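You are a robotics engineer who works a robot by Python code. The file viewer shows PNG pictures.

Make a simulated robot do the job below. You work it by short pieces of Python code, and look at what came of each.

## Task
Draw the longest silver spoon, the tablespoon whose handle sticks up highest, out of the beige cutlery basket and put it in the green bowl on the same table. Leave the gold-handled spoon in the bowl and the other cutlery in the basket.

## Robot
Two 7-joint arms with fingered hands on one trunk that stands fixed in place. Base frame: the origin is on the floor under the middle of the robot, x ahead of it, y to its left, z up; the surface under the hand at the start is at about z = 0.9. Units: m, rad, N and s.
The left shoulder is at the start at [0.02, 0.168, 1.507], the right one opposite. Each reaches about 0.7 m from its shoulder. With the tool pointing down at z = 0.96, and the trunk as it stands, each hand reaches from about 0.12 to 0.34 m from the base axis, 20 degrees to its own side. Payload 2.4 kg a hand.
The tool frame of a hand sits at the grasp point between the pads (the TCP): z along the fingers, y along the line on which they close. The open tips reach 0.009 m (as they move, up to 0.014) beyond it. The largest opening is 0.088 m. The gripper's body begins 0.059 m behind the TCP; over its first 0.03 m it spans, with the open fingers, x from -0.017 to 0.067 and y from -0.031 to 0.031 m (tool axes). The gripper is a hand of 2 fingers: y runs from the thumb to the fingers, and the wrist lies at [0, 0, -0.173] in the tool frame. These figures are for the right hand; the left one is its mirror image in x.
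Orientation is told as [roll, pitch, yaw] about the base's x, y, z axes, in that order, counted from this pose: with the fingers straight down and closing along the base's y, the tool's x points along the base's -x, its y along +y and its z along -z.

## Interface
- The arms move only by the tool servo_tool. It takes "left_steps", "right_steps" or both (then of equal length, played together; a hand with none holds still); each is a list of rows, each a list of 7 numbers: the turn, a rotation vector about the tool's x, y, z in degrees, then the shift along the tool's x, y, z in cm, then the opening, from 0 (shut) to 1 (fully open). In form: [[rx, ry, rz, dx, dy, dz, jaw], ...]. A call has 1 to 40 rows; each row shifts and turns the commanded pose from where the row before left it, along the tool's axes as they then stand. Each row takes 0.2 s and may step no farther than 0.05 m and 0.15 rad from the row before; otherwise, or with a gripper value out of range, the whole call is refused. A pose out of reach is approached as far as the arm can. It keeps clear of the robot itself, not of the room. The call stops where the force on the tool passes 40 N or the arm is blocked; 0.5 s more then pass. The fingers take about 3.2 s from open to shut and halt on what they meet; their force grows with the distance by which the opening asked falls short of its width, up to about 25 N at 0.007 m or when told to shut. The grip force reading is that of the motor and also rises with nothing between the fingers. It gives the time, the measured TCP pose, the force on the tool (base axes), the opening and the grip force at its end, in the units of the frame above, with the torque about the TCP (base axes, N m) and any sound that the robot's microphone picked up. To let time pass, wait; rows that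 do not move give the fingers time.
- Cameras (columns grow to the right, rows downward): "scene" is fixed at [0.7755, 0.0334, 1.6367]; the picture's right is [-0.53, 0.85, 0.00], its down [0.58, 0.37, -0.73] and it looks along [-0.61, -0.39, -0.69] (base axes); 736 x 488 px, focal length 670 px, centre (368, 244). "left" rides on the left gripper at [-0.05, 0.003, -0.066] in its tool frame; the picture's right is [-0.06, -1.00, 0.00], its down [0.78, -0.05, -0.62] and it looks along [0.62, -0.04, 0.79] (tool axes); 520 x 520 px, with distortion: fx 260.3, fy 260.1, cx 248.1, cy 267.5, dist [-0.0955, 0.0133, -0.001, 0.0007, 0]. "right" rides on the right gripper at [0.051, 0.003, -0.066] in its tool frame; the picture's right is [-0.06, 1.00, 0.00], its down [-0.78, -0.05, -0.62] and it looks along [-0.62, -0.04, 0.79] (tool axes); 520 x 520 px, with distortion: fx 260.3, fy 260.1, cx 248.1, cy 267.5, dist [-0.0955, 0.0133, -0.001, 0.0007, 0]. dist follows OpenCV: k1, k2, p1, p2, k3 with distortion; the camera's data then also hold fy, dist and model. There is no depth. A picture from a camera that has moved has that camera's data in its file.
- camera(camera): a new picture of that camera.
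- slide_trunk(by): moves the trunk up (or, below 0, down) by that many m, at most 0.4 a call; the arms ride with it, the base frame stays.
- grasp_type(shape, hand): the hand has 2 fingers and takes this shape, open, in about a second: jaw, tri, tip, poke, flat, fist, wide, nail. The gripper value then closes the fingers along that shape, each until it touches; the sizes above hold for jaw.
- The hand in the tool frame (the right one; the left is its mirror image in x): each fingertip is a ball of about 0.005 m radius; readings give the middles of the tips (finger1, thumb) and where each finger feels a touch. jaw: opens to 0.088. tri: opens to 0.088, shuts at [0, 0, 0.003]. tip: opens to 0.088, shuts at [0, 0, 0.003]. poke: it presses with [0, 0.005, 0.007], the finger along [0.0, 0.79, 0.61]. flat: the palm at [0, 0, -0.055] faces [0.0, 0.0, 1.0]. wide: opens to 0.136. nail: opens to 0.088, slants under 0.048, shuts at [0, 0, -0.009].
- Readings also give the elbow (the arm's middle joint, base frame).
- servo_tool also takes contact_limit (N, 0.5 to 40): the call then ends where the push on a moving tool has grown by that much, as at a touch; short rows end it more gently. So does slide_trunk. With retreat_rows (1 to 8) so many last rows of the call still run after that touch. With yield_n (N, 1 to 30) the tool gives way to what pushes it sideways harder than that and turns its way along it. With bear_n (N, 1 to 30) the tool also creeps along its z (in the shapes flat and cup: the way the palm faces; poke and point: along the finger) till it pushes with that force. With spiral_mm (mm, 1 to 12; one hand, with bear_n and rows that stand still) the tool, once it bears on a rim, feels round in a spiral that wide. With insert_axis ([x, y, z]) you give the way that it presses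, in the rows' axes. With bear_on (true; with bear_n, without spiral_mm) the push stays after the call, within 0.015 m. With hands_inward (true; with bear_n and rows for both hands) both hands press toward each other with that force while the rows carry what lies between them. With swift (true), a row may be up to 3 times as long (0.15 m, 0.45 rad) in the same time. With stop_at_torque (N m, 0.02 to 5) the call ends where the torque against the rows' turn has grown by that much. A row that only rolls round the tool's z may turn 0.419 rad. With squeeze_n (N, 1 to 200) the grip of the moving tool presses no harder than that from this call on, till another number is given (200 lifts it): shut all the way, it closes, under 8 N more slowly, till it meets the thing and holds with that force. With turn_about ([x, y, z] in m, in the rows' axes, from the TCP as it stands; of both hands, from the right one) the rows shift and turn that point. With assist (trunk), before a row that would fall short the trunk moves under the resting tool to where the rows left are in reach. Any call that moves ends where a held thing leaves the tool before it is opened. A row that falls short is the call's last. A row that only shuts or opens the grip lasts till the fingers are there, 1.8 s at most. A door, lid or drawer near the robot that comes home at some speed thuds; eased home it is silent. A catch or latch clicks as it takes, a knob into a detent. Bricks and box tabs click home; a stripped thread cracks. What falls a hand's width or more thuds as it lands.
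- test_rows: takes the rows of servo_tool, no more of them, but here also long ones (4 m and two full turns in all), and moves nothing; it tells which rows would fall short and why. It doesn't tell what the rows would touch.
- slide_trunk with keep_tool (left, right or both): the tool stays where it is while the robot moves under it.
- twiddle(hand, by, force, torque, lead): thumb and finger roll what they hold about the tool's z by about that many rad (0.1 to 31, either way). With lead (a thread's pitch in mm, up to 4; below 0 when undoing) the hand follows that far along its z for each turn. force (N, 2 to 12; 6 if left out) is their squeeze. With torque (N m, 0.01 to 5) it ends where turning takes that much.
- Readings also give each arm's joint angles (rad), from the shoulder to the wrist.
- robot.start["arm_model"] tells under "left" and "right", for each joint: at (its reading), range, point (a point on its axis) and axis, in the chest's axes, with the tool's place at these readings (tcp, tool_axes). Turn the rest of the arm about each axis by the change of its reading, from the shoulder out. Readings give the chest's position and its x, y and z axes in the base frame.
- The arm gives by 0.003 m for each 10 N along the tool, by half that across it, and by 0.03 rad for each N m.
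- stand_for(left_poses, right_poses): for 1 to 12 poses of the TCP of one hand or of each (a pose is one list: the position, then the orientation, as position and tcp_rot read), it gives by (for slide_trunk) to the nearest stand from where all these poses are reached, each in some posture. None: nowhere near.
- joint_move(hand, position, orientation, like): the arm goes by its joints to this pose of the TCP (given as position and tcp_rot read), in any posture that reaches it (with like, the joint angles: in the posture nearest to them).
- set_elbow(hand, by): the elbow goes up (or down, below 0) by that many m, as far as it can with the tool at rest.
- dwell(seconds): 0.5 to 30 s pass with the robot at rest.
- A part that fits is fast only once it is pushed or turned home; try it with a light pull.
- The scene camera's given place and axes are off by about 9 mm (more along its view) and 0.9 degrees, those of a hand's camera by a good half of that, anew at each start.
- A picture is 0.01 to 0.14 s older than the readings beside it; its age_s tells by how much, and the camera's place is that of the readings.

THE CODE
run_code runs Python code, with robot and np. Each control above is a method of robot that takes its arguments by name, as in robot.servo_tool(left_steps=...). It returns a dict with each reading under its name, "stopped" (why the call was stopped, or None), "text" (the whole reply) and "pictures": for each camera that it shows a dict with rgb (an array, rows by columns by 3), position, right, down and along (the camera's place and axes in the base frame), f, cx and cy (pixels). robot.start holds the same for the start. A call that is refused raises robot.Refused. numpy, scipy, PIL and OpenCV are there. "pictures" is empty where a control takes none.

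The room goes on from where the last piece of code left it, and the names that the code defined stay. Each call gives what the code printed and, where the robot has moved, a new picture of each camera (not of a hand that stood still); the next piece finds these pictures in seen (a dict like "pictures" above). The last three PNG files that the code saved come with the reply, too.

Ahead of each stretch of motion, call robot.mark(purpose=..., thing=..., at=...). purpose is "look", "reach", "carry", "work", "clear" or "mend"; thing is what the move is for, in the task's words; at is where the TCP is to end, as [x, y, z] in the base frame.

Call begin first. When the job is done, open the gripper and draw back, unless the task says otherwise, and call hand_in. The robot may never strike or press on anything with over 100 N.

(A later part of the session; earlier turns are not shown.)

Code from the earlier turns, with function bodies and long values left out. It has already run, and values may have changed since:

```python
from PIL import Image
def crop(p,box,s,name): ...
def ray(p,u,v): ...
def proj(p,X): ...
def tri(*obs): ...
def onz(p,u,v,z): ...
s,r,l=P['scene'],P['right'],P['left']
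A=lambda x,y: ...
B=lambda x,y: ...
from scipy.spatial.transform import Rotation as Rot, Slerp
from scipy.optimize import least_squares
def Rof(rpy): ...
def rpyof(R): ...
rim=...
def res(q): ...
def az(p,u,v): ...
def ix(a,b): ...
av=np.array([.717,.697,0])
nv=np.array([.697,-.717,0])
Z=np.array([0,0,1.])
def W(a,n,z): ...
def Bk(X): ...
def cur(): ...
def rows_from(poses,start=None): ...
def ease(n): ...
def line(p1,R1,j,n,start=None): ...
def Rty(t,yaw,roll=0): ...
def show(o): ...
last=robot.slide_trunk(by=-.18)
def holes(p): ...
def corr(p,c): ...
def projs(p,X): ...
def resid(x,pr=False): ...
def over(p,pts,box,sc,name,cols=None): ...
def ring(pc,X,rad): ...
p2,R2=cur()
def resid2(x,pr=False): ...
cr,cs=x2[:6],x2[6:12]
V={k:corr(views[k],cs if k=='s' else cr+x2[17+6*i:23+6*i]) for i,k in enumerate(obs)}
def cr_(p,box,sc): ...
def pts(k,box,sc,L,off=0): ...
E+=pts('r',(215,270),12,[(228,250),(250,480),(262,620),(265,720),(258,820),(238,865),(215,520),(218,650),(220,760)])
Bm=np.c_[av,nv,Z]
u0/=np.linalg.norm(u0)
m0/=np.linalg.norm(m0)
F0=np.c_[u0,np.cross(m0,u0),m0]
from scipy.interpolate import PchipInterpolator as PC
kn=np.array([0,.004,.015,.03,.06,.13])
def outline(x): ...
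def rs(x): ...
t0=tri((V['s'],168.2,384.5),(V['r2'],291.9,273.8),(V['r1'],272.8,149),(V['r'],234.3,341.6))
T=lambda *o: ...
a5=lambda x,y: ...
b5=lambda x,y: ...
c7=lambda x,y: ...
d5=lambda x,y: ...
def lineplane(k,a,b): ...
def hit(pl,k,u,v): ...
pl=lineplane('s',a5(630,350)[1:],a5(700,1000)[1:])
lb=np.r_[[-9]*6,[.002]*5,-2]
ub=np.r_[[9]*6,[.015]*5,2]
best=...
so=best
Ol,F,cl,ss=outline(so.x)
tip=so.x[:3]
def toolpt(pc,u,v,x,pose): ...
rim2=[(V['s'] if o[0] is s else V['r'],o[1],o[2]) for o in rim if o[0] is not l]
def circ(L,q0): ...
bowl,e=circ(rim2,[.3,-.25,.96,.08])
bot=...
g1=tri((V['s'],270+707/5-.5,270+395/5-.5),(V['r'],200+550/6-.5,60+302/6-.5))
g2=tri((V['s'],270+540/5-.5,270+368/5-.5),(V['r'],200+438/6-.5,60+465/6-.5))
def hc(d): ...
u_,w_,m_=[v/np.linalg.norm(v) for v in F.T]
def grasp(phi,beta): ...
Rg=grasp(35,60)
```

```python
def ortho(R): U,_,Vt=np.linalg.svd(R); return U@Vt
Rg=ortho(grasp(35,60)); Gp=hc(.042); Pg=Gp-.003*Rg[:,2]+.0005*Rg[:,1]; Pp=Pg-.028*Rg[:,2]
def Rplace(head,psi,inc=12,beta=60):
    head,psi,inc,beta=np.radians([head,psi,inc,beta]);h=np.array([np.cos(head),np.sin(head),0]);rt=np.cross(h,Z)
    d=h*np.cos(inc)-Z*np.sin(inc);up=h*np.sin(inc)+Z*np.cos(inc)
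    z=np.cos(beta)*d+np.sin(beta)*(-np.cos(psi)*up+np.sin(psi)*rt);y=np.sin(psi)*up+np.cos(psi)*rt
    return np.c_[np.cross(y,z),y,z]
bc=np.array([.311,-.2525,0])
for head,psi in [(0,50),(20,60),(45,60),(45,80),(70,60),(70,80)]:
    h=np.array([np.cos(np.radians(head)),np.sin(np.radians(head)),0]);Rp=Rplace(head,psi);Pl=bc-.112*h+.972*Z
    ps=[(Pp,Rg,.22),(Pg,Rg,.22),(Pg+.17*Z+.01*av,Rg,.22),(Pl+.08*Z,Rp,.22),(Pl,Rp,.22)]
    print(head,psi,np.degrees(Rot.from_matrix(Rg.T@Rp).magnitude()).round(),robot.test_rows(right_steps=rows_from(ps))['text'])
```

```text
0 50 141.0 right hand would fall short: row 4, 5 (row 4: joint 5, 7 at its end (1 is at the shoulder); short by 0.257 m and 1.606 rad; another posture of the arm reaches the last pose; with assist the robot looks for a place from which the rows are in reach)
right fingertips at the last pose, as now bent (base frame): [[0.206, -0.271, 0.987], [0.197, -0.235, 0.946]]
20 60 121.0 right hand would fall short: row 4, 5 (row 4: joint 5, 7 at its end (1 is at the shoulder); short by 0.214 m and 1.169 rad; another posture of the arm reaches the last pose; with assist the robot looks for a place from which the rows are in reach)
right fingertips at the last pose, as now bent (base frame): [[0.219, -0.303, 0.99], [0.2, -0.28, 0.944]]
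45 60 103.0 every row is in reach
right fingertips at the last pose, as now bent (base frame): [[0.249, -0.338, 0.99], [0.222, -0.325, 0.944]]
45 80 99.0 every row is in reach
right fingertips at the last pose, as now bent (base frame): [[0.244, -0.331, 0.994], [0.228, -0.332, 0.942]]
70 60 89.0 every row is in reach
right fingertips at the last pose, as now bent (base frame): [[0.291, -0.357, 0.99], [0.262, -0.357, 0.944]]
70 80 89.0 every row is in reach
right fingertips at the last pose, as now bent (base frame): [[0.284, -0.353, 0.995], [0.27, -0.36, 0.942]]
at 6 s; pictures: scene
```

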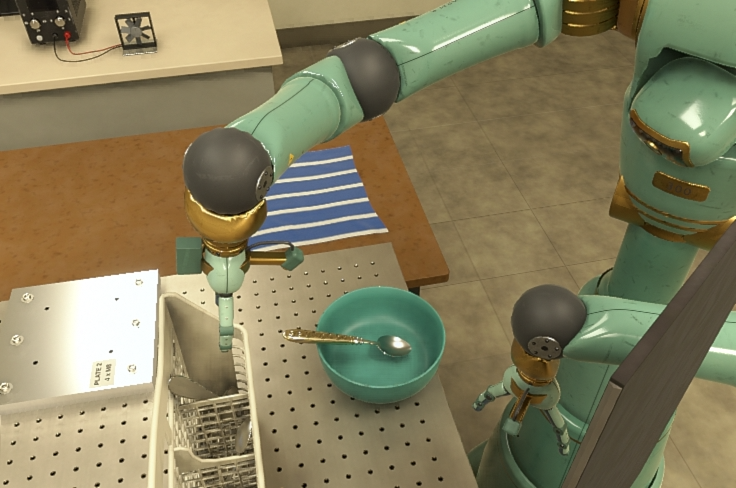

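```python
robot.mark(purpose='reach',thing='longest silver spoon',at=Pg.round(3).tolist())
last=robot.servo_tool(right_steps=rows_from(line(Pp,Rg,.22,7))); show(last)
p3,R3=cur(); print(R3.T@(Pp-p3),np.degrees(Rot.from_matrix(R3.T@Rg).as_rotvec()))
r3=corr(robot.camera(camera='right')['pictures']['right'],cr)
ft=np.array(last['right_fingertips'])
tg=Pg+ft@Rg.T; tn=p3+ft@R3.T
L=list(Ol[::3])+ring(r3,tg[0],.0052)+ring(r3,tg[1],.0052)+ring(r3,tn[0],.0052)+ring(r3,tn[1],.0052)
over(r3,L,(150,130,350,350),5,'a.png',[(255,0,0)]*len(Ol[::3])+[(0,0,255)]*48+[(0,255,0)]*48);
```

```text
stopped None
t 8.5
left_position [0.3546, -0.0501, 0.9787]
left_contact_force [0.2, 0.3, -0.4]
right_position [0.5251, -0.3245, 1.081]
right_tcp_rot [-0.164, -0.558, -0.2]
right_contact_force [0.2, -0.1, -0.5]
right_wrist_torque [0.0, 0.03, 0.02]
right_grip_width 0.0197
right_finger_force 0.1
right_shape jaw
right_fingertips [[-0.0003, 0.0149, 0.003], [0.0002, -0.0143, 0.003]]
right_joint angles [0.988, 0.827, -0.965, 1.363, -2.456, 1.267, 2.285]
right_elbow [0.1982, -0.3548, 1.2256]
chest position [0.0095, -0.0012, 1.3272]
[ 0.00053521  0.00052466 -0.00096386] [ 0.15940967  0.12678457 -0.23608017]
at 9 s; pictures: scene, right, a.png
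```

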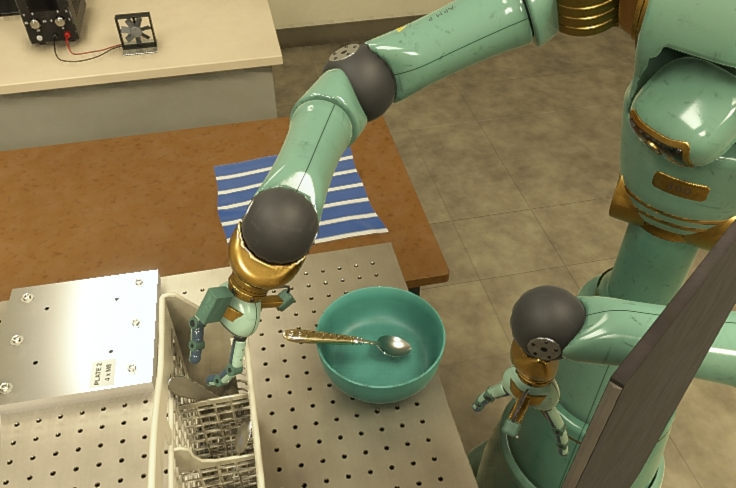

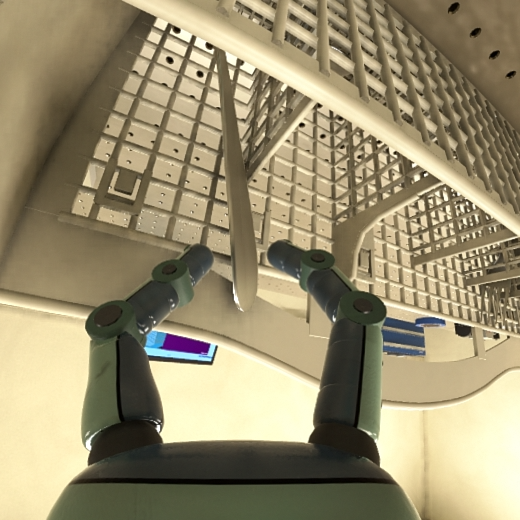

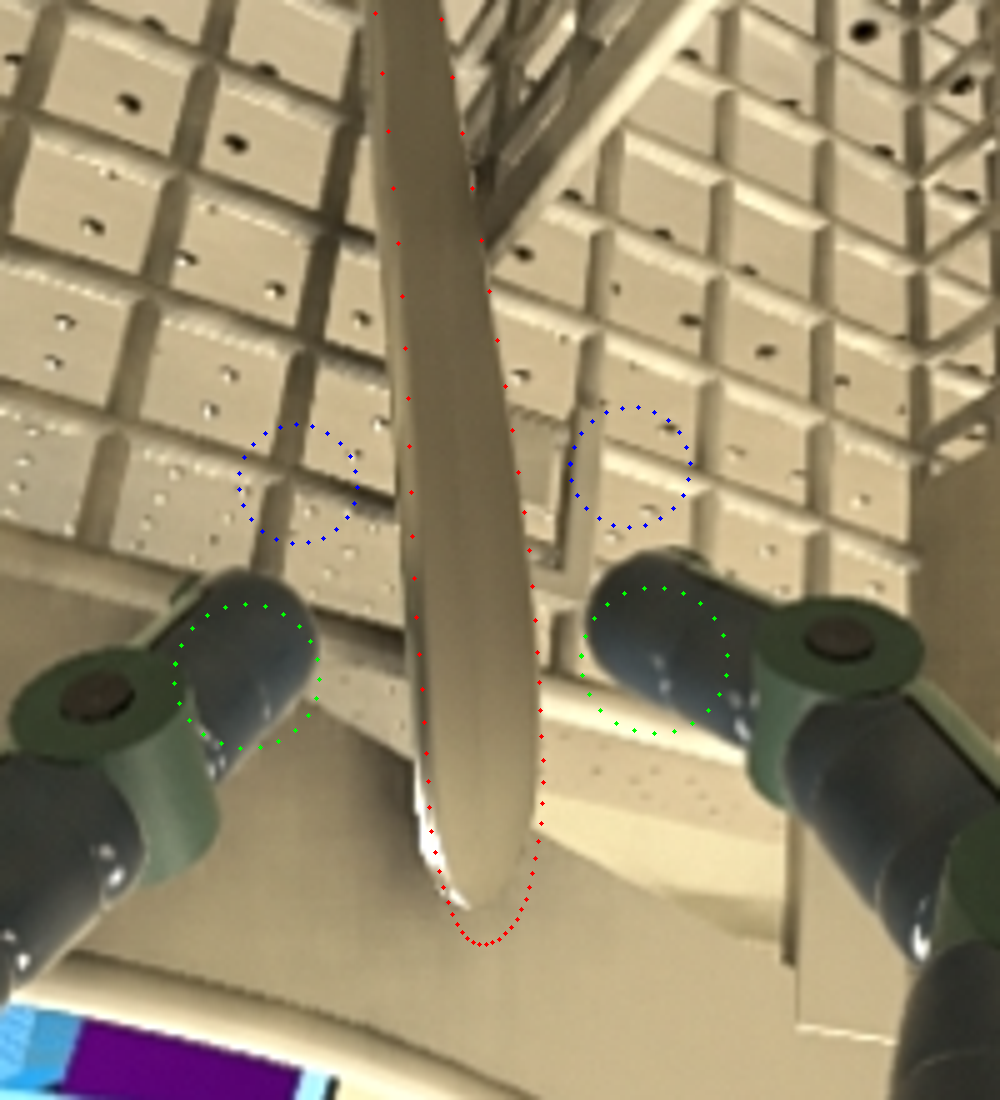

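```python
s3=corr(seen['scene'],cs)
L=list(Ol[::3])+ring(s3,tg[0],.0052)+ring(s3,tg[1],.0052)+ring(s3,tn[0],.0052)+ring(s3,tn[1],.0052)
over(s3,L,(155,320,255,420),10,'a.png',[(255,0,0)]*len(Ol[::3])+[(0,0,255)]*48+[(0,255,0)]*48);
print(Bk(tg[0]),Bk(tg[1]))
```

```text
[ 0.1015 -0.0228  1.0535] [ 0.0761 -0.0089  1.0574]
at 9 s; pictures: a.png
```

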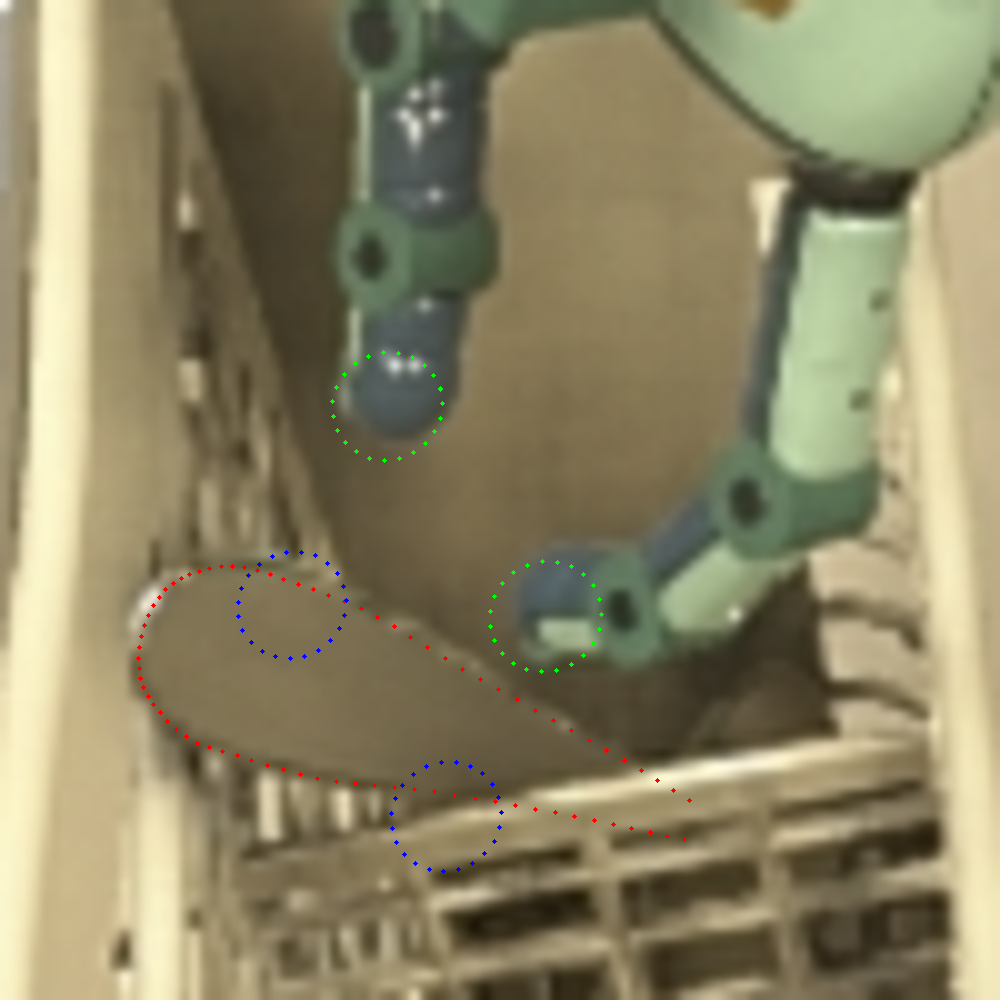

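```python
Pg2=Pg+Rg@np.array([-.001,0,.002])
ps=line(Pg2,Rg,.22,5)+[(Pg2,Rg,.22),(Pg2,Rg,0.),(Pg2,Rg,0.)]
last=robot.servo_tool(right_steps=rows_from(ps)); print(last['text'])
p4,R4=cur(); print(R4.T@(Pg2-p4))
r4=corr(robot.camera(camera='right')['pictures']['right'],cr);s4=corr(robot.camera(camera='scene')['pictures']['scene'],cs)
over(r4,Ol[::3],(130,30,370,380),3,'a.png');over(s4,Ol[::3],(155,320,255,420),8,'b.png');
```

```text
t: 11.6
left_position: [0.3546, -0.0501, 0.9787]
left_tcp_rot: [0.001, 0.002, 0.001]
left_contact_force: [0.3, -0.2, 0.2]
left_mean force: [0.02, 0.12, -0.03]
left_wrist_torque: [0.01, 0.03, -0.02]
left_grip_width: 0.0879
left_finger_force: 0.0
left_shape: jaw
left_fingertips: [[-0.0001, 0.0486, 0.003], [-0.0006, -0.0497, 0.0033]]
left_joint angles: [1.093, 0.154, -1.562, 1.433, -2.051, 1.44, -0.262]
left_elbow: [0.2668, 0.1825, 1.1968]
right_position: [0.541, -0.3317, 1.0566]
right_tcp_rot: [-0.172, -0.563, -0.196]
right_contact_force: [0.1, 0.4, -0.1]
right_mean force: [0.17, 0.0, -0.07]
right_wrist_torque: [0.02, 0.01, 0.02]
right_grip_width: 0.0009
right_finger_force: 25.2
right_shape: jaw
right_fingertips: [[-0.0002, 0.0052, 0.0031], [0.0001, -0.0022, 0.0016]]
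right_touch: [[-0.0009, 0.0027, 0.0023], [0.0002, -0.0004, 0.0005]]
right_joint angles: [0.986, 0.759, -0.977, 1.199, -2.478, 1.166, 2.234]
right_elbow: [0.2062, -0.335, 1.2196]
right joints allow a turn about the tool's z of: [1.047, -5.585]
trunk travel left (down, up): [-0.556, 0.294]
chest position: [0.0096, -0.0012, 1.3272]
chest axes: [[0.9998, 0.0, -0.0214], [0.0, 1.0, 0.0013], [0.0214, -0.0013, 0.9998]]
[ 0.00111108 -0.00056224 -0.00090978]
at 12 s; pictures: scene, right, a.png, b.png
```

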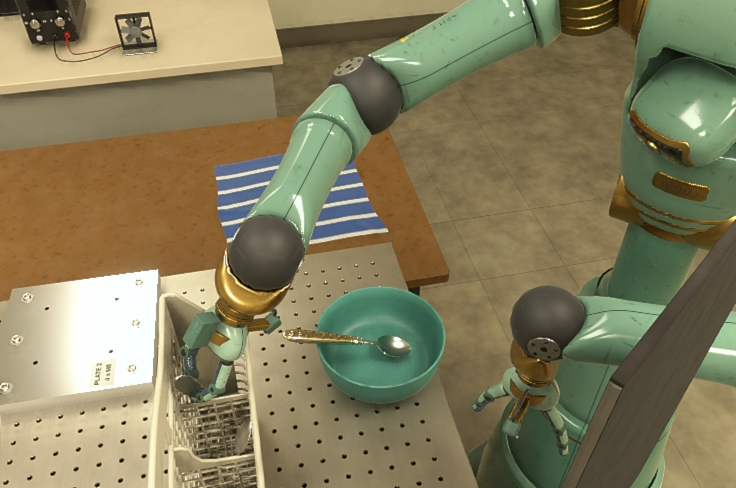

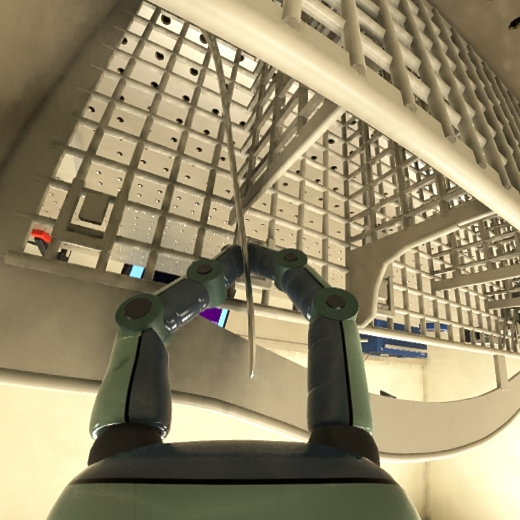

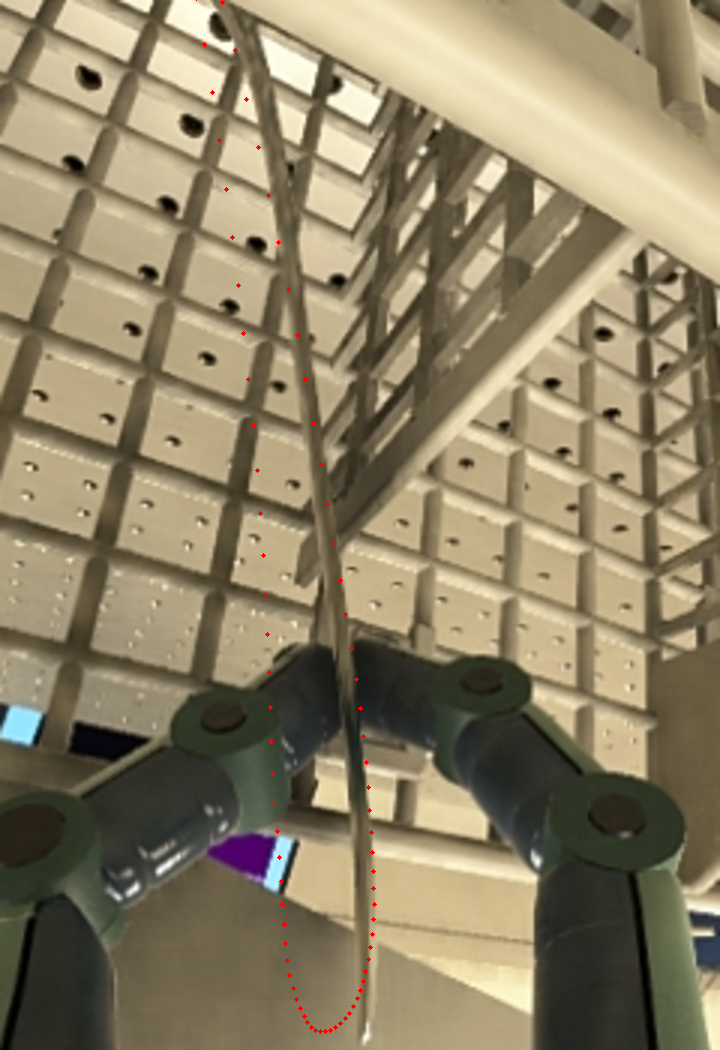

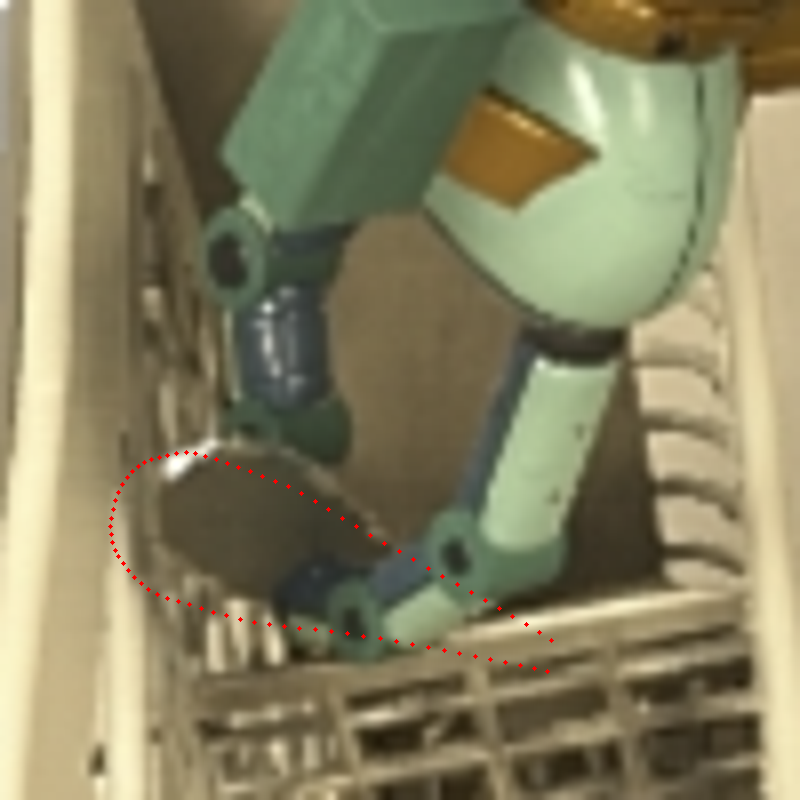

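```python
Pup=p4+.17*Z+.02*av
ps=[(p4+.17*t*Z+.02*(1-(1-t)**2.5)*av,R4,0.) for t in ease(14)]
robot.mark(purpose='carry',thing='longest silver spoon',at=Pup.round(3).tolist())
last=robot.servo_tool(right_steps=rows_from(ps)); show(last)
p5,R5=cur()
r5=corr(robot.camera(camera='right')['pictures']['right'],cr);s5=corr(robot.camera(camera='scene')['pictures']['scene'],cs)
crop(s5,(110,200,300,400),6,'a.png');crop(r5,(130,0,370,400),3,'b.png')
```

```text
stopped None
t 14.7
left_position [0.3546, -0.0501, 0.9787]
left_contact_force [0.5, 0.5, 0.3]
right_position [0.5535, -0.3185, 1.2266]
right_tcp_rot [-0.17, -0.561, -0.196]
right_contact_force [-0.4, 0.2, -0.9]
right_wrist_torque [0.01, -0.02, 0.0]
right_grip_width 0.0006
right_finger_force 25.1
right_shape jaw
right_fingertips [[-0.0002, 0.0052, 0.0031], [0.0006, -0.0019, 0.0014]]
right_touch [[0.0003, 0.0028, 0.0029], [-0.0007, -0.0002, 0.0021]]
right_joint angles [1.332, 0.728, -0.908, 1.241, -2.377, 1.559, 2.108]
right_elbow [0.2366, -0.333, 1.2888]
chest position [0.0098, -0.0011, 1.3272]
at 15 s; pictures: scene, right, a.png, b.png
```

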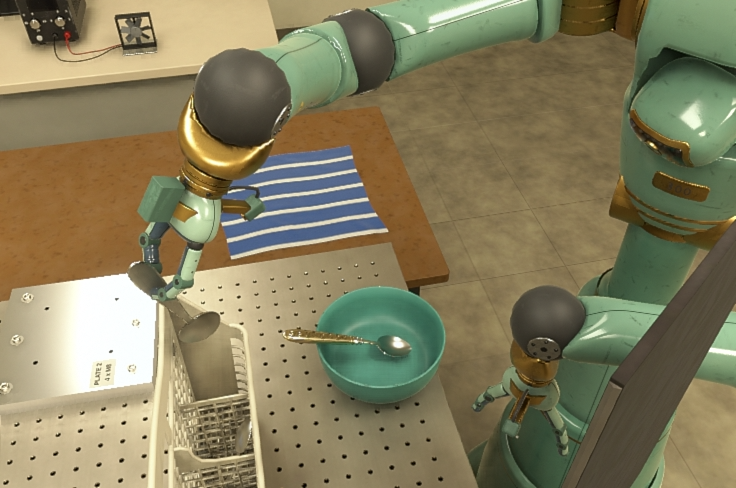

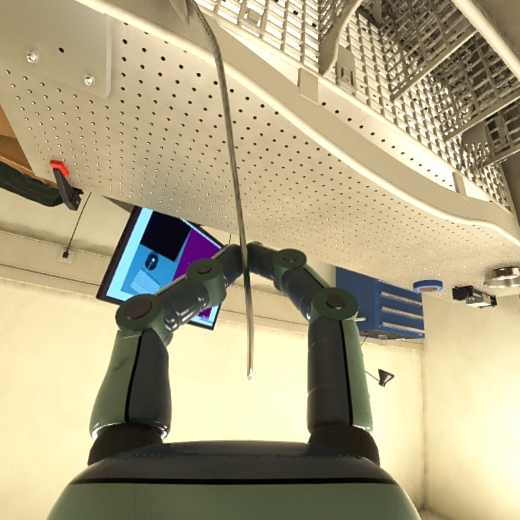

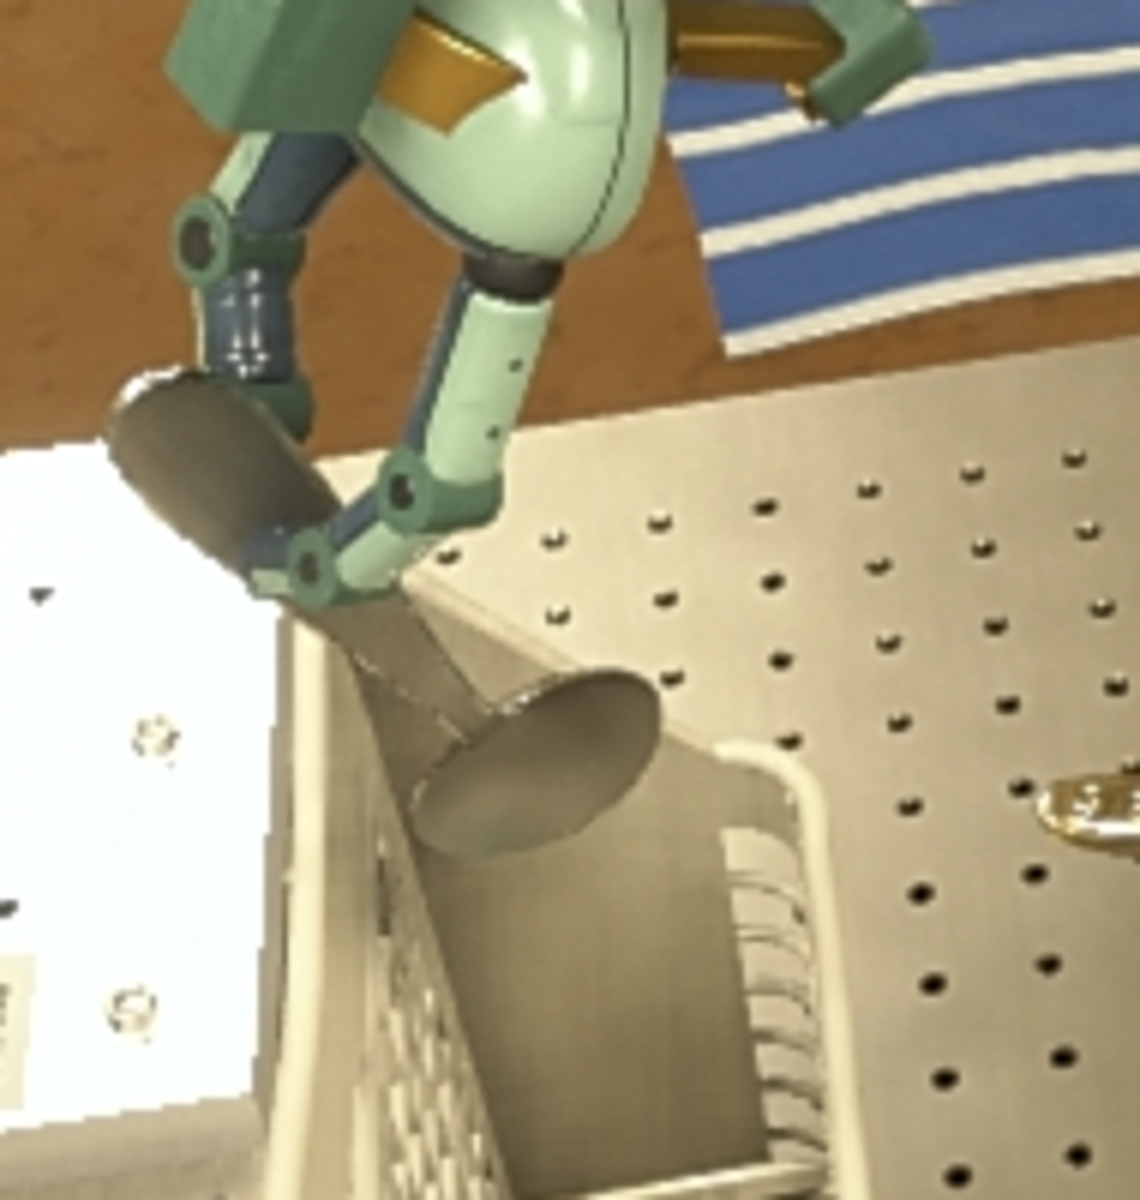

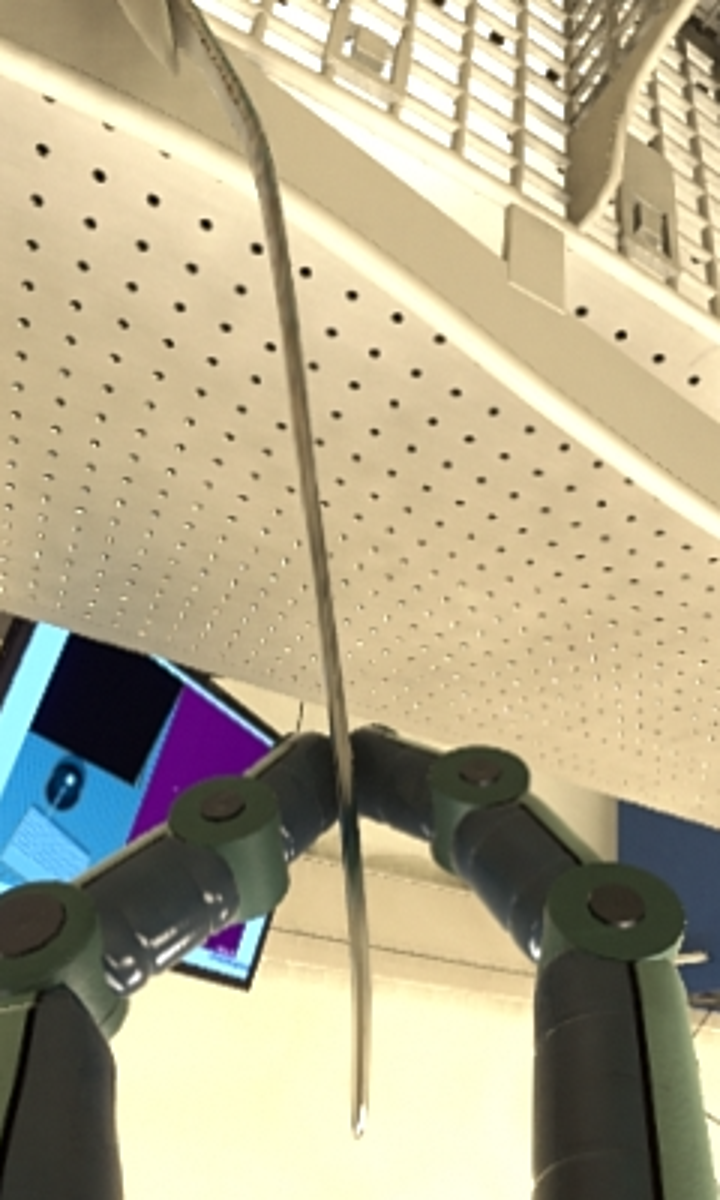

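```python
cr2=cr+np.array([0,.0022,0,0,0,0]); r5=corr(seen['right'],cr2)
def inT(X): return (R5.T@(X-p5)).round(4)
for nm,a_,b_ in [('tip',(135,402),(358,1137)),('junction',(482,728),(185,5))]:
    X=tri((s5,110+a_[0]/6-.5,200+a_[1]/6-.5),(r5,130+b_[0]/3-.5,b_[1]/3-.5));print(nm,inT(X[0]),X[1],Bk(X[0]))
for q in [(565,825),(655,695),(418,830),(538,762)]:
    o,d=ray(s5,110+q[0]/6-.5,200+q[1]/6-.5)
    print(q,[inT(o+d*(z-o[2])/d[2]) for z in (1.078,1.1)])
print('grip ray',[inT(onz(s5,110+283/6,200+535/6,z)) for z in (1.22,1.225,1.23)])
```

```text
tip [-0.0311  0.0045 -0.0267] [0.0014, 0.0014] [ 0.1228 -0.0099  1.2648]
junction [ 0.0777 -0.0126  0.0627] [0.0013, 0.0013] [ 0.0699 -0.0303  1.1347]
(565, 825) [array([ 0.1229, -0.0269,  0.1043]), array([ 0.1044, -0.0122,  0.0873])]
(655, 695) [array([ 0.1467, -0.0415,  0.0916]), array([ 0.1272, -0.0263,  0.0751])]
(418, 830) [array([ 0.1079, -0.0422,  0.1165]), array([ 0.09  , -0.0269,  0.099 ])]
(538, 762) [array([ 0.1272, -0.0418,  0.1041]), array([ 0.1085, -0.0265,  0.0871])]
grip ray [array([0.0064, 0.0015, 0.0036]), array([ 0.0021,  0.0056, -0.0004]), array([-0.0021,  0.0098, -0.0044])]
at 15 s; pictures: none, as the robot has not moved
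```

```python
be=np.radians(50);dT=np.array([np.sin(be),0,np.cos(be)]);wT=np.array([np.cos(be),0,-np.sin(be)]);yT=np.array([0,1.,0]);c0=np.array([.001,0,.0])
for q in [(358,1137),(360,1000),(345,800),(322,580),(295,370),(262,170),(230,85),(185,5)]:
    o,d=ray(r5,130+q[0]/3-.5,q[1]/3-.5);o=R5.T@(o-p5);d=R5.T@d;X=o+d*((c0-o)@wT)/(d@wT);print(round(X@dT,4),round(X[1],4))
prof=[(-.041,0,0),(0,.001,0),(.02,0.0005,0),(.05,-.002,0),(.075,-.006,0),(.1,-.016,0),(.13,-.032,0),(.125,-.022,.02),(.125,-.022,-.02),(.162,-.028,0)]
SP=np.array([c0+a*dT+b*yT+c*wT for a,b,c in prof])
hd=52;hv=np.array([np.cos(np.radians(hd)),np.sin(np.radians(hd)),0]);Rp=Rplace(hd,75,9,50)
cross=np.array([.311,-.2645,0])
Pl=cross-(Rp@(c0+.09*dT-.012*yT))*[1,1,0]+.968*Z
print(Pl,np.linalg.norm((Pl-bc)[:2]));X=Pl+SP@Rp.T;print(np.c_[X,np.linalg.norm((X-bc)[:,:2],axis=1)].round(3))
Ph=Pl+.04*Z
def carry(n):
    sl=Slerp([0,1],Rot.from_matrix([R5,Rp]));c1=p5+np.array([-.13,.07,0.0]);c2=Ph+np.array([0.0,0,.11]);out=[]
    for t in ease(n): out.append(((1-t)**3*p5+3*t*(1-t)**2*c1+3*t*t*(1-t)*c2+t**3*Ph,sl(min(1,t)).as_matrix(),0.))
    return out
ps=carry(22)
for q,Q,_ in ps: print(q.round(3),'head',(q+Q@SP[-1]).round(3),Bk(q+Q@SP[-1])[:2].round(3),'tq',round(np.cross(Q@dT,-Z)@Q[:,1],2))
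print(robot.test_rows(right_steps=rows_from(ps+[(Pl,Rp,0.),(Pl-.05*Rp[:,2],Rp,0.),(Pl-.06*Rp[:,2]+.1*Z,Rp,0.)]))['text'])
```

```text
-0.042 0.0034
-0.0262 0.0044
-0.0034 0.0039
0.0222 0.0025
0.0482 0.0005
0.0758 -0.0026
0.0891 -0.0063
0.1027 -0.0121
[ 0.25984385 -0.33603007  0.968     ] 0.09795011622933557
[[ 0.235 -0.367  0.974  0.137]
 [ 0.26  -0.335  0.969  0.097]
 [ 0.272 -0.319  0.965  0.077]
 [ 0.29  -0.296  0.958  0.048]
 [ 0.304 -0.276  0.951  0.025]
 [ 0.316 -0.257  0.937  0.006]
 [ 0.329 -0.233  0.917  0.027]
 [ 0.315 -0.224  0.933  0.028]
 [ 0.344 -0.249  0.922  0.033]
 [ 0.35  -0.208  0.916  0.059]]
[ 0.543 -0.313  1.226] head [ 0.484 -0.341  1.075] [ 0.043 -0.047] tq -0.29
[ 0.531 -0.308  1.226] head [ 0.475 -0.328  1.071] [ 0.045 -0.063] tq -0.28
[ 0.516 -0.303  1.224] head [ 0.464 -0.314  1.067] [ 0.047 -0.081] tq -0.27
[ 0.5   -0.298  1.221] head [ 0.453 -0.3    1.063] [ 0.049 -0.099] tq -0.26
[ 0.481 -0.295  1.217] head [ 0.44  -0.285  1.057] [ 0.05  -0.118] tq -0.25
[ 0.462 -0.292  1.211] head [ 0.427 -0.271  1.051] [ 0.05  -0.137] tq -0.24
[ 0.441 -0.291  1.204] head [ 0.414 -0.259  1.044] [ 0.05  -0.156] tq -0.23
[ 0.42  -0.292  1.195] head [ 0.401 -0.247  1.037] [ 0.049 -0.173] tq -0.22
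[ 0.399 -0.294  1.184] head [ 0.389 -0.237  1.029] [ 0.047 -0.188] tq -0.21
[ 0.378 -0.297  1.172] head [ 0.377 -0.229  1.021] [ 0.044 -0.203] tq -0.21
[ 0.358 -0.301  1.159] head [ 0.367 -0.222  1.014] [ 0.041 -0.215] tq -0.2
[ 0.339 -0.306  1.144] head [ 0.358 -0.217  1.006] [ 0.039 -0.225] tq -0.2
[ 0.322 -0.311  1.129] head [ 0.35  -0.213  0.999] [ 0.036 -0.232] tq -0.2
[ 0.307 -0.316  1.113] head [ 0.345 -0.211  0.992] [ 0.034 -0.238] tq -0.2
[ 0.294 -0.321  1.097] head [ 0.341 -0.209  0.985] [ 0.032 -0.242] tq -0.21
[ 0.283 -0.325  1.082] head [ 0.339 -0.208  0.979] [ 0.031 -0.244] tq -0.21
[ 0.275 -0.329  1.066] head [ 0.338 -0.208  0.974] [ 0.031 -0.245] tq -0.22
[ 0.268 -0.332  1.052] head [ 0.339 -0.208  0.969] [ 0.032 -0.244] tq -0.23
[ 0.264 -0.334  1.039] head [ 0.341 -0.208  0.965] [ 0.033 -0.243] tq -0.24
[ 0.261 -0.335  1.027] head [ 0.344 -0.208  0.961] [ 0.035 -0.241] tq -0.24
[ 0.26  -0.336  1.016] head [ 0.347 -0.208  0.958] [ 0.037 -0.239] tq -0.25
[ 0.26  -0.336  1.008] head [ 0.35  -0.208  0.956] [ 0.039 -0.236] tq -0.26
every row is in reach
right fingertips at the last pose, as now bent (base frame): [[0.208, -0.336, 1.091], [0.205, -0.336, 1.084]]
at 15 s; pictures: scene
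```

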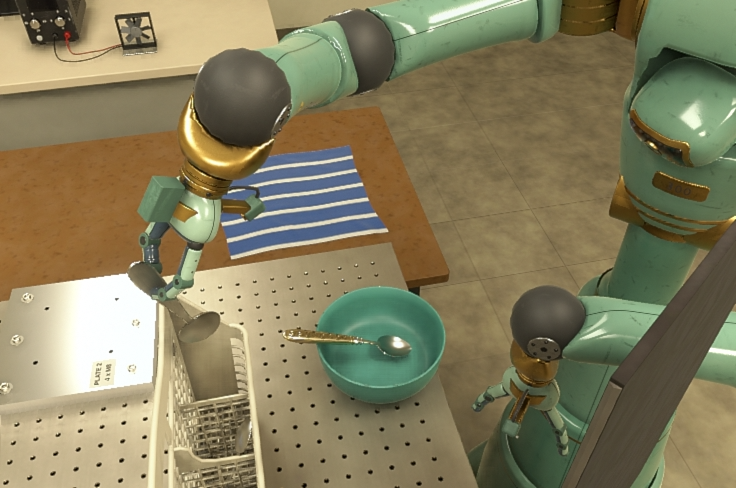

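```python
def carry(n):
    sl=Slerp([0,1],Rot.from_matrix([R5,Rp]));c1=p5+np.array([-.13,.07,0.025]);c2=Ph+np.array([0.0,0,.11]);out=[]
    for t in ease(n): out.append(((1-t)**3*p5+3*t*(1-t)**2*c1+3*t*t*(1-t)*c2+t**3*Ph,sl(min(1,t)).as_matrix(),0.))
    return out
robot.mark(purpose='carry',thing='longest silver spoon',at=Pl.round(3).tolist())
last=robot.servo_tool(right_steps=rows_from(carry(22))); show(last)
p6,R6=cur()
r6=corr(robot.camera(camera='right')['pictures']['right'],cr2);s6=corr(robot.camera(camera='scene')['pictures']['scene'],cs);l6=robot.camera(camera='left')['pictures']['left']
rimP=[bc+[.0794*np.cos(t),.0794*np.sin(t),.9603] for t in np.linspace(0,6.28,40)]
over(s6,list(p6+SP@R6.T)+rimP,(270,220,470,420),5,'a.png');over(r6,list(p6+SP@R6.T),(0,0,520,520),2,'b.png');
```

```text
stopped None
t 19.8
left_position [0.3543, -0.05, 0.9787]
left_contact_force [0.4, 0.4, -0.5]
right_position [0.2601, -0.3349, 1.0097]
right_tcp_rot [1.266, 0.04, -1.569]
right_contact_force [-0.1, -0.1, 0.0]
right_wrist_torque [-0.05, 0.03, 0.02]
right_grip_width 0.0006
right_finger_force 25.6
right_shape jaw
right_fingertips [[-0.0002, 0.0038, 0.0024], [0.0, -0.0029, 0.0019]]
right_touch [[0.0003, 0.0031, 0.0022], [0.0005, 0.0001, 0.0014]]
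right_joint angles [-0.672, 0.152, 0.571, 2.028, -1.606, 0.483, 2.019]
right_elbow [-0.1264, -0.2228, 1.1086]
chest position [0.0067, -0.0011, 1.3276]
at 20 s; pictures: scene, right, a.png, b.png
```

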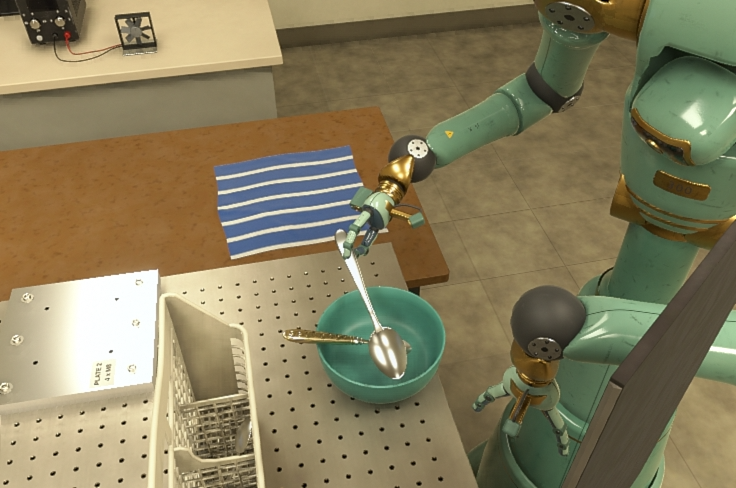

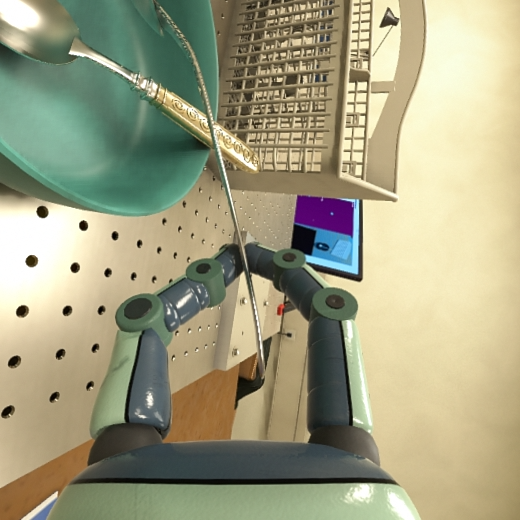

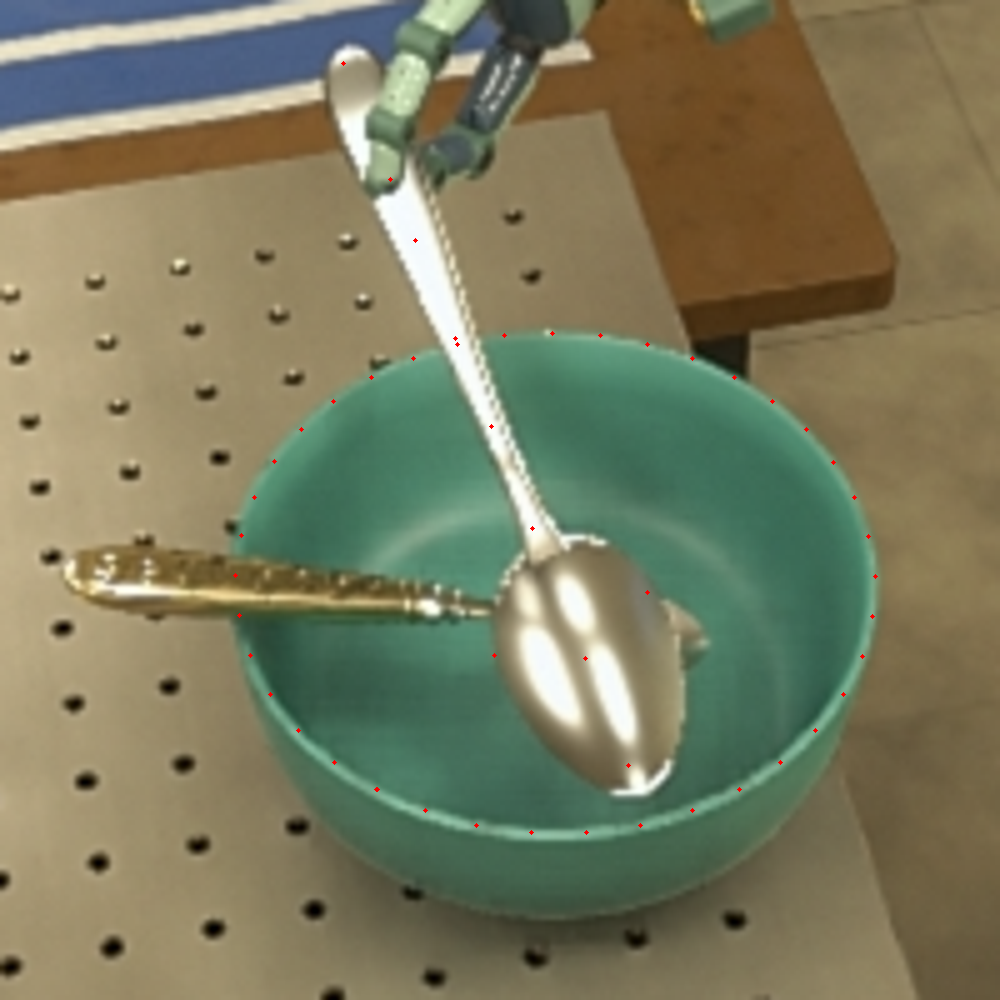

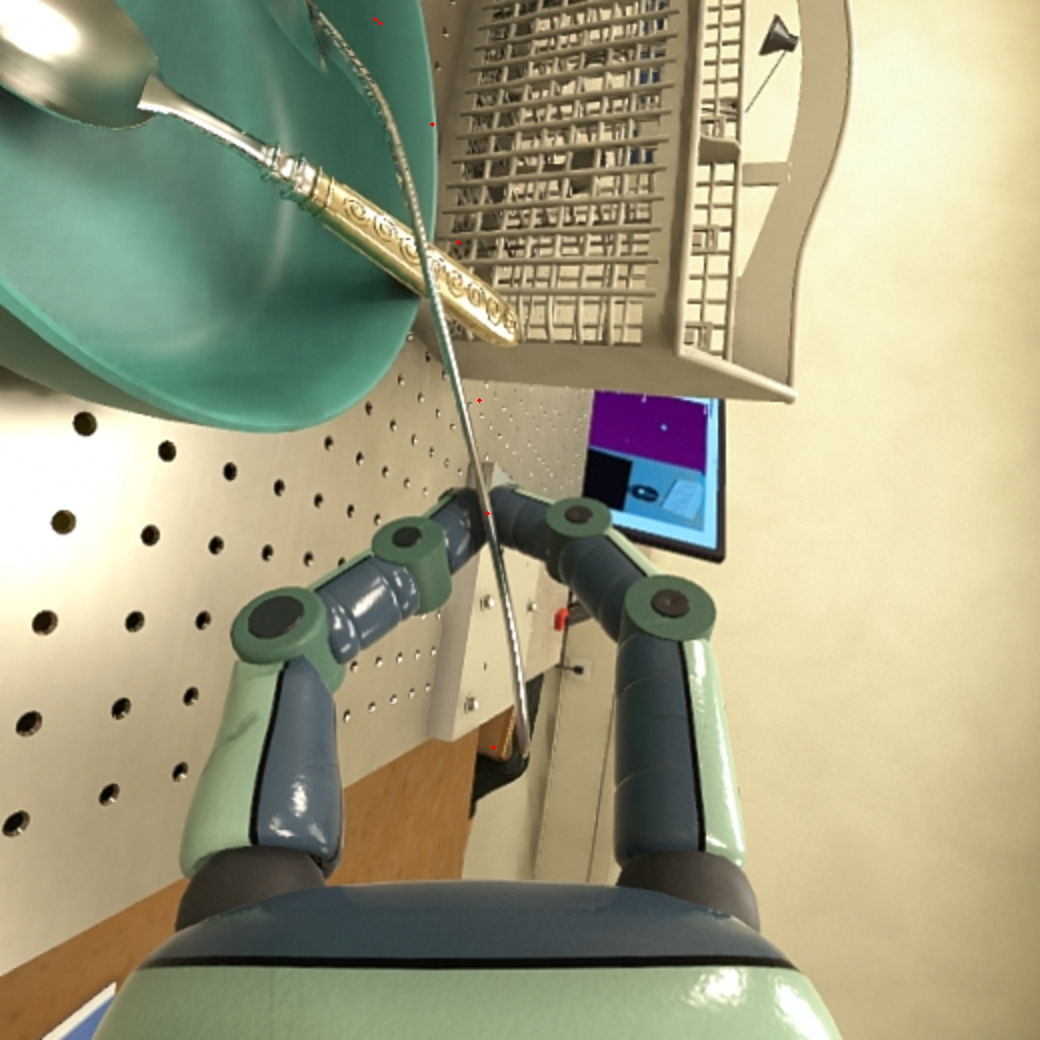

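```python
S6=lambda x,y:(s6,270+x/5-.5,220+y/5-.5);R6_=lambda x,y:(r6,x/2-.5,y/2-.5)
print('gold junction',tri((V['s'],270+545/5-.5,270+370/5-.5),(V['r'],200+438/6-.5,60+465/6-.5),R6_(146,92)))
print('gold ferrule',tri((V['s'],270+465/5-.5,270+358/5-.5),(V['r'],200+388/6-.5,60+545/6-.5),R6_(272,160)))
print('silver junction',tri(S6(545,555),R6_(312,8)))
print('silver end',tri(S6(348,48),R6_(526,757)))
for z in (.935,.945,.955): print(onz(*S6(640,795),z))
print((p6+SP@R6.T).round(4))
crop(l6,(380,150,520,400),4,'a.png'); over(r6,rimP,(0,0,300,260),3,'b.png');
```

```text
gold junction (array([ 0.3041, -0.2586,  0.9258]), [0.0012, 0.0017, 0.0014])
gold ferrule (array([ 0.3205, -0.2733,  0.9401]), [0.0002, 0.0024, 0.0024])
silver junction (array([ 0.3131, -0.2527,  0.966 ]), [0.0014, 0.0014])
silver end (array([ 0.2344, -0.3645,  1.0223]), [0.0003, 0.0003])
[ 0.343  -0.2083  0.935 ]
[ 0.3492 -0.2049  0.945 ]
[ 0.3555 -0.2015  0.955 ]
[[ 0.235  -0.3656  1.0164]
 [ 0.2604 -0.3339  1.0107]
 [ 0.2725 -0.3184  1.007 ]
 [ 0.2901 -0.2951  0.9997]
 [ 0.3042 -0.2756  0.9919]
 [ 0.3165 -0.2559  0.9783]
 [ 0.33   -0.232   0.9582]
 [ 0.3153 -0.2237  0.9736]
 [ 0.3446 -0.2489  0.9634]
 [ 0.3508 -0.2074  0.9568]]
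at 20 s; pictures: a.png, b.png
```

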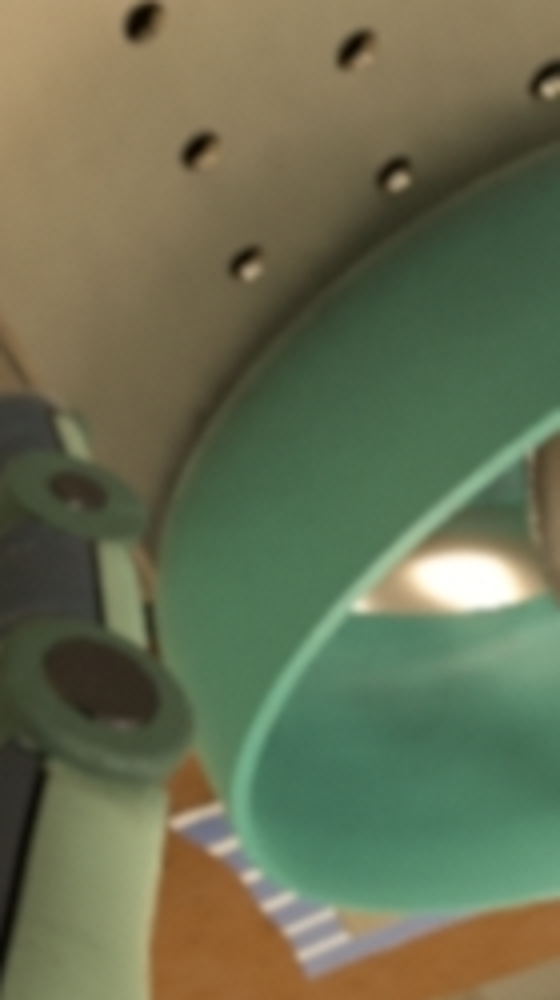

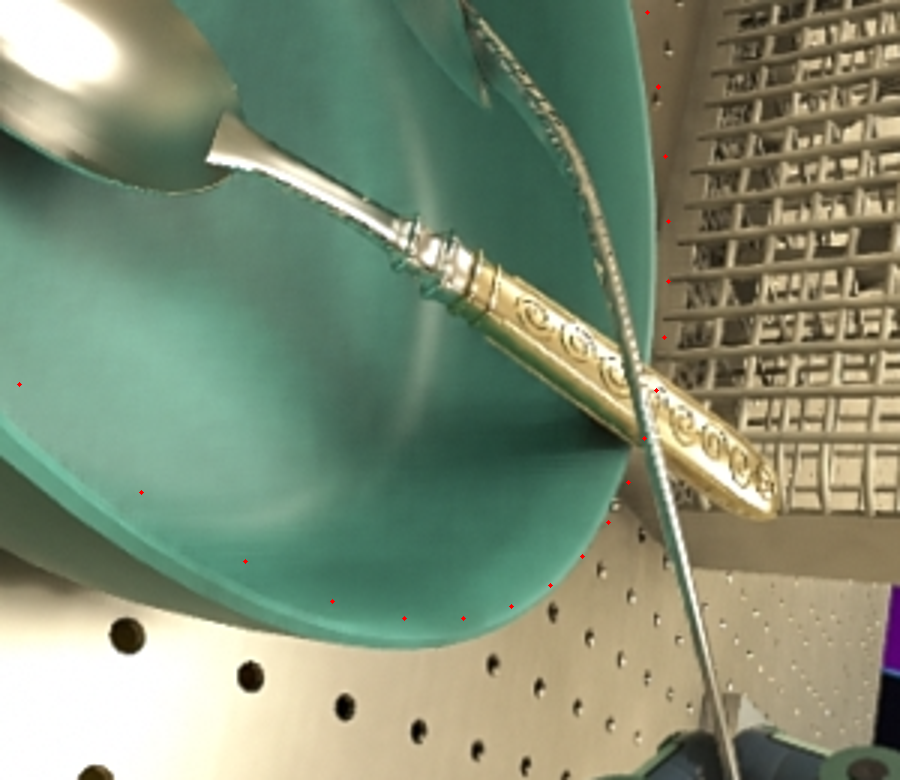

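```python
rt=np.cross(hv,Z)
R7=Rot.from_rotvec(np.radians(4)*rt).as_matrix()@R6
P7=p6-.0405*Z-.002*hv+.003*rt
print((R7@dT)[2],(R6@dT)[2],np.linalg.norm((P7-bc)[:2]))
robot.mark(purpose='carry',thing='longest silver spoon',at=P7.round(3).tolist())
last=robot.servo_tool(right_steps=rows_from(line(P7,R7,0.,9)),contact_limit=3); show(last)
r7=corr(robot.camera(camera='right')['pictures']['right'],cr2);s7=corr(robot.camera(camera='scene')['pictures']['scene'],cs)
crop(s7,(270,220,470,420),5,'a.png');crop(r7,(0,0,340,400),3,'b.png')
```

```text
-0.09288432161705927 -0.1621119454310872 0.09920872728754554
stopped None
t 22.1
left_position [0.3544, -0.0499, 0.9787]
left_contact_force [0.6, -0.2, -0.5]
right_position [0.2612, -0.3381, 0.9686]
right_tcp_rot [1.309, 0.098, -1.565]
right_contact_force [0.2, -0.3, -0.7]
right_wrist_torque [0.03, -0.02, 0.05]
right_grip_width 0.0002
right_finger_force 25.1
right_shape jaw
right_fingertips [[0.0, 0.0009, -0.0002], [0.0, -0.0029, 0.0019]]
right_joint angles [-0.562, 0.079, 0.602, 1.812, -1.349, 0.588, 1.686]
right_elbow [-0.105, -0.2036, 1.0914]
chest position [0.0068, -0.001, 1.3276]
at 22 s; pictures: scene, right, a.png, b.png
```

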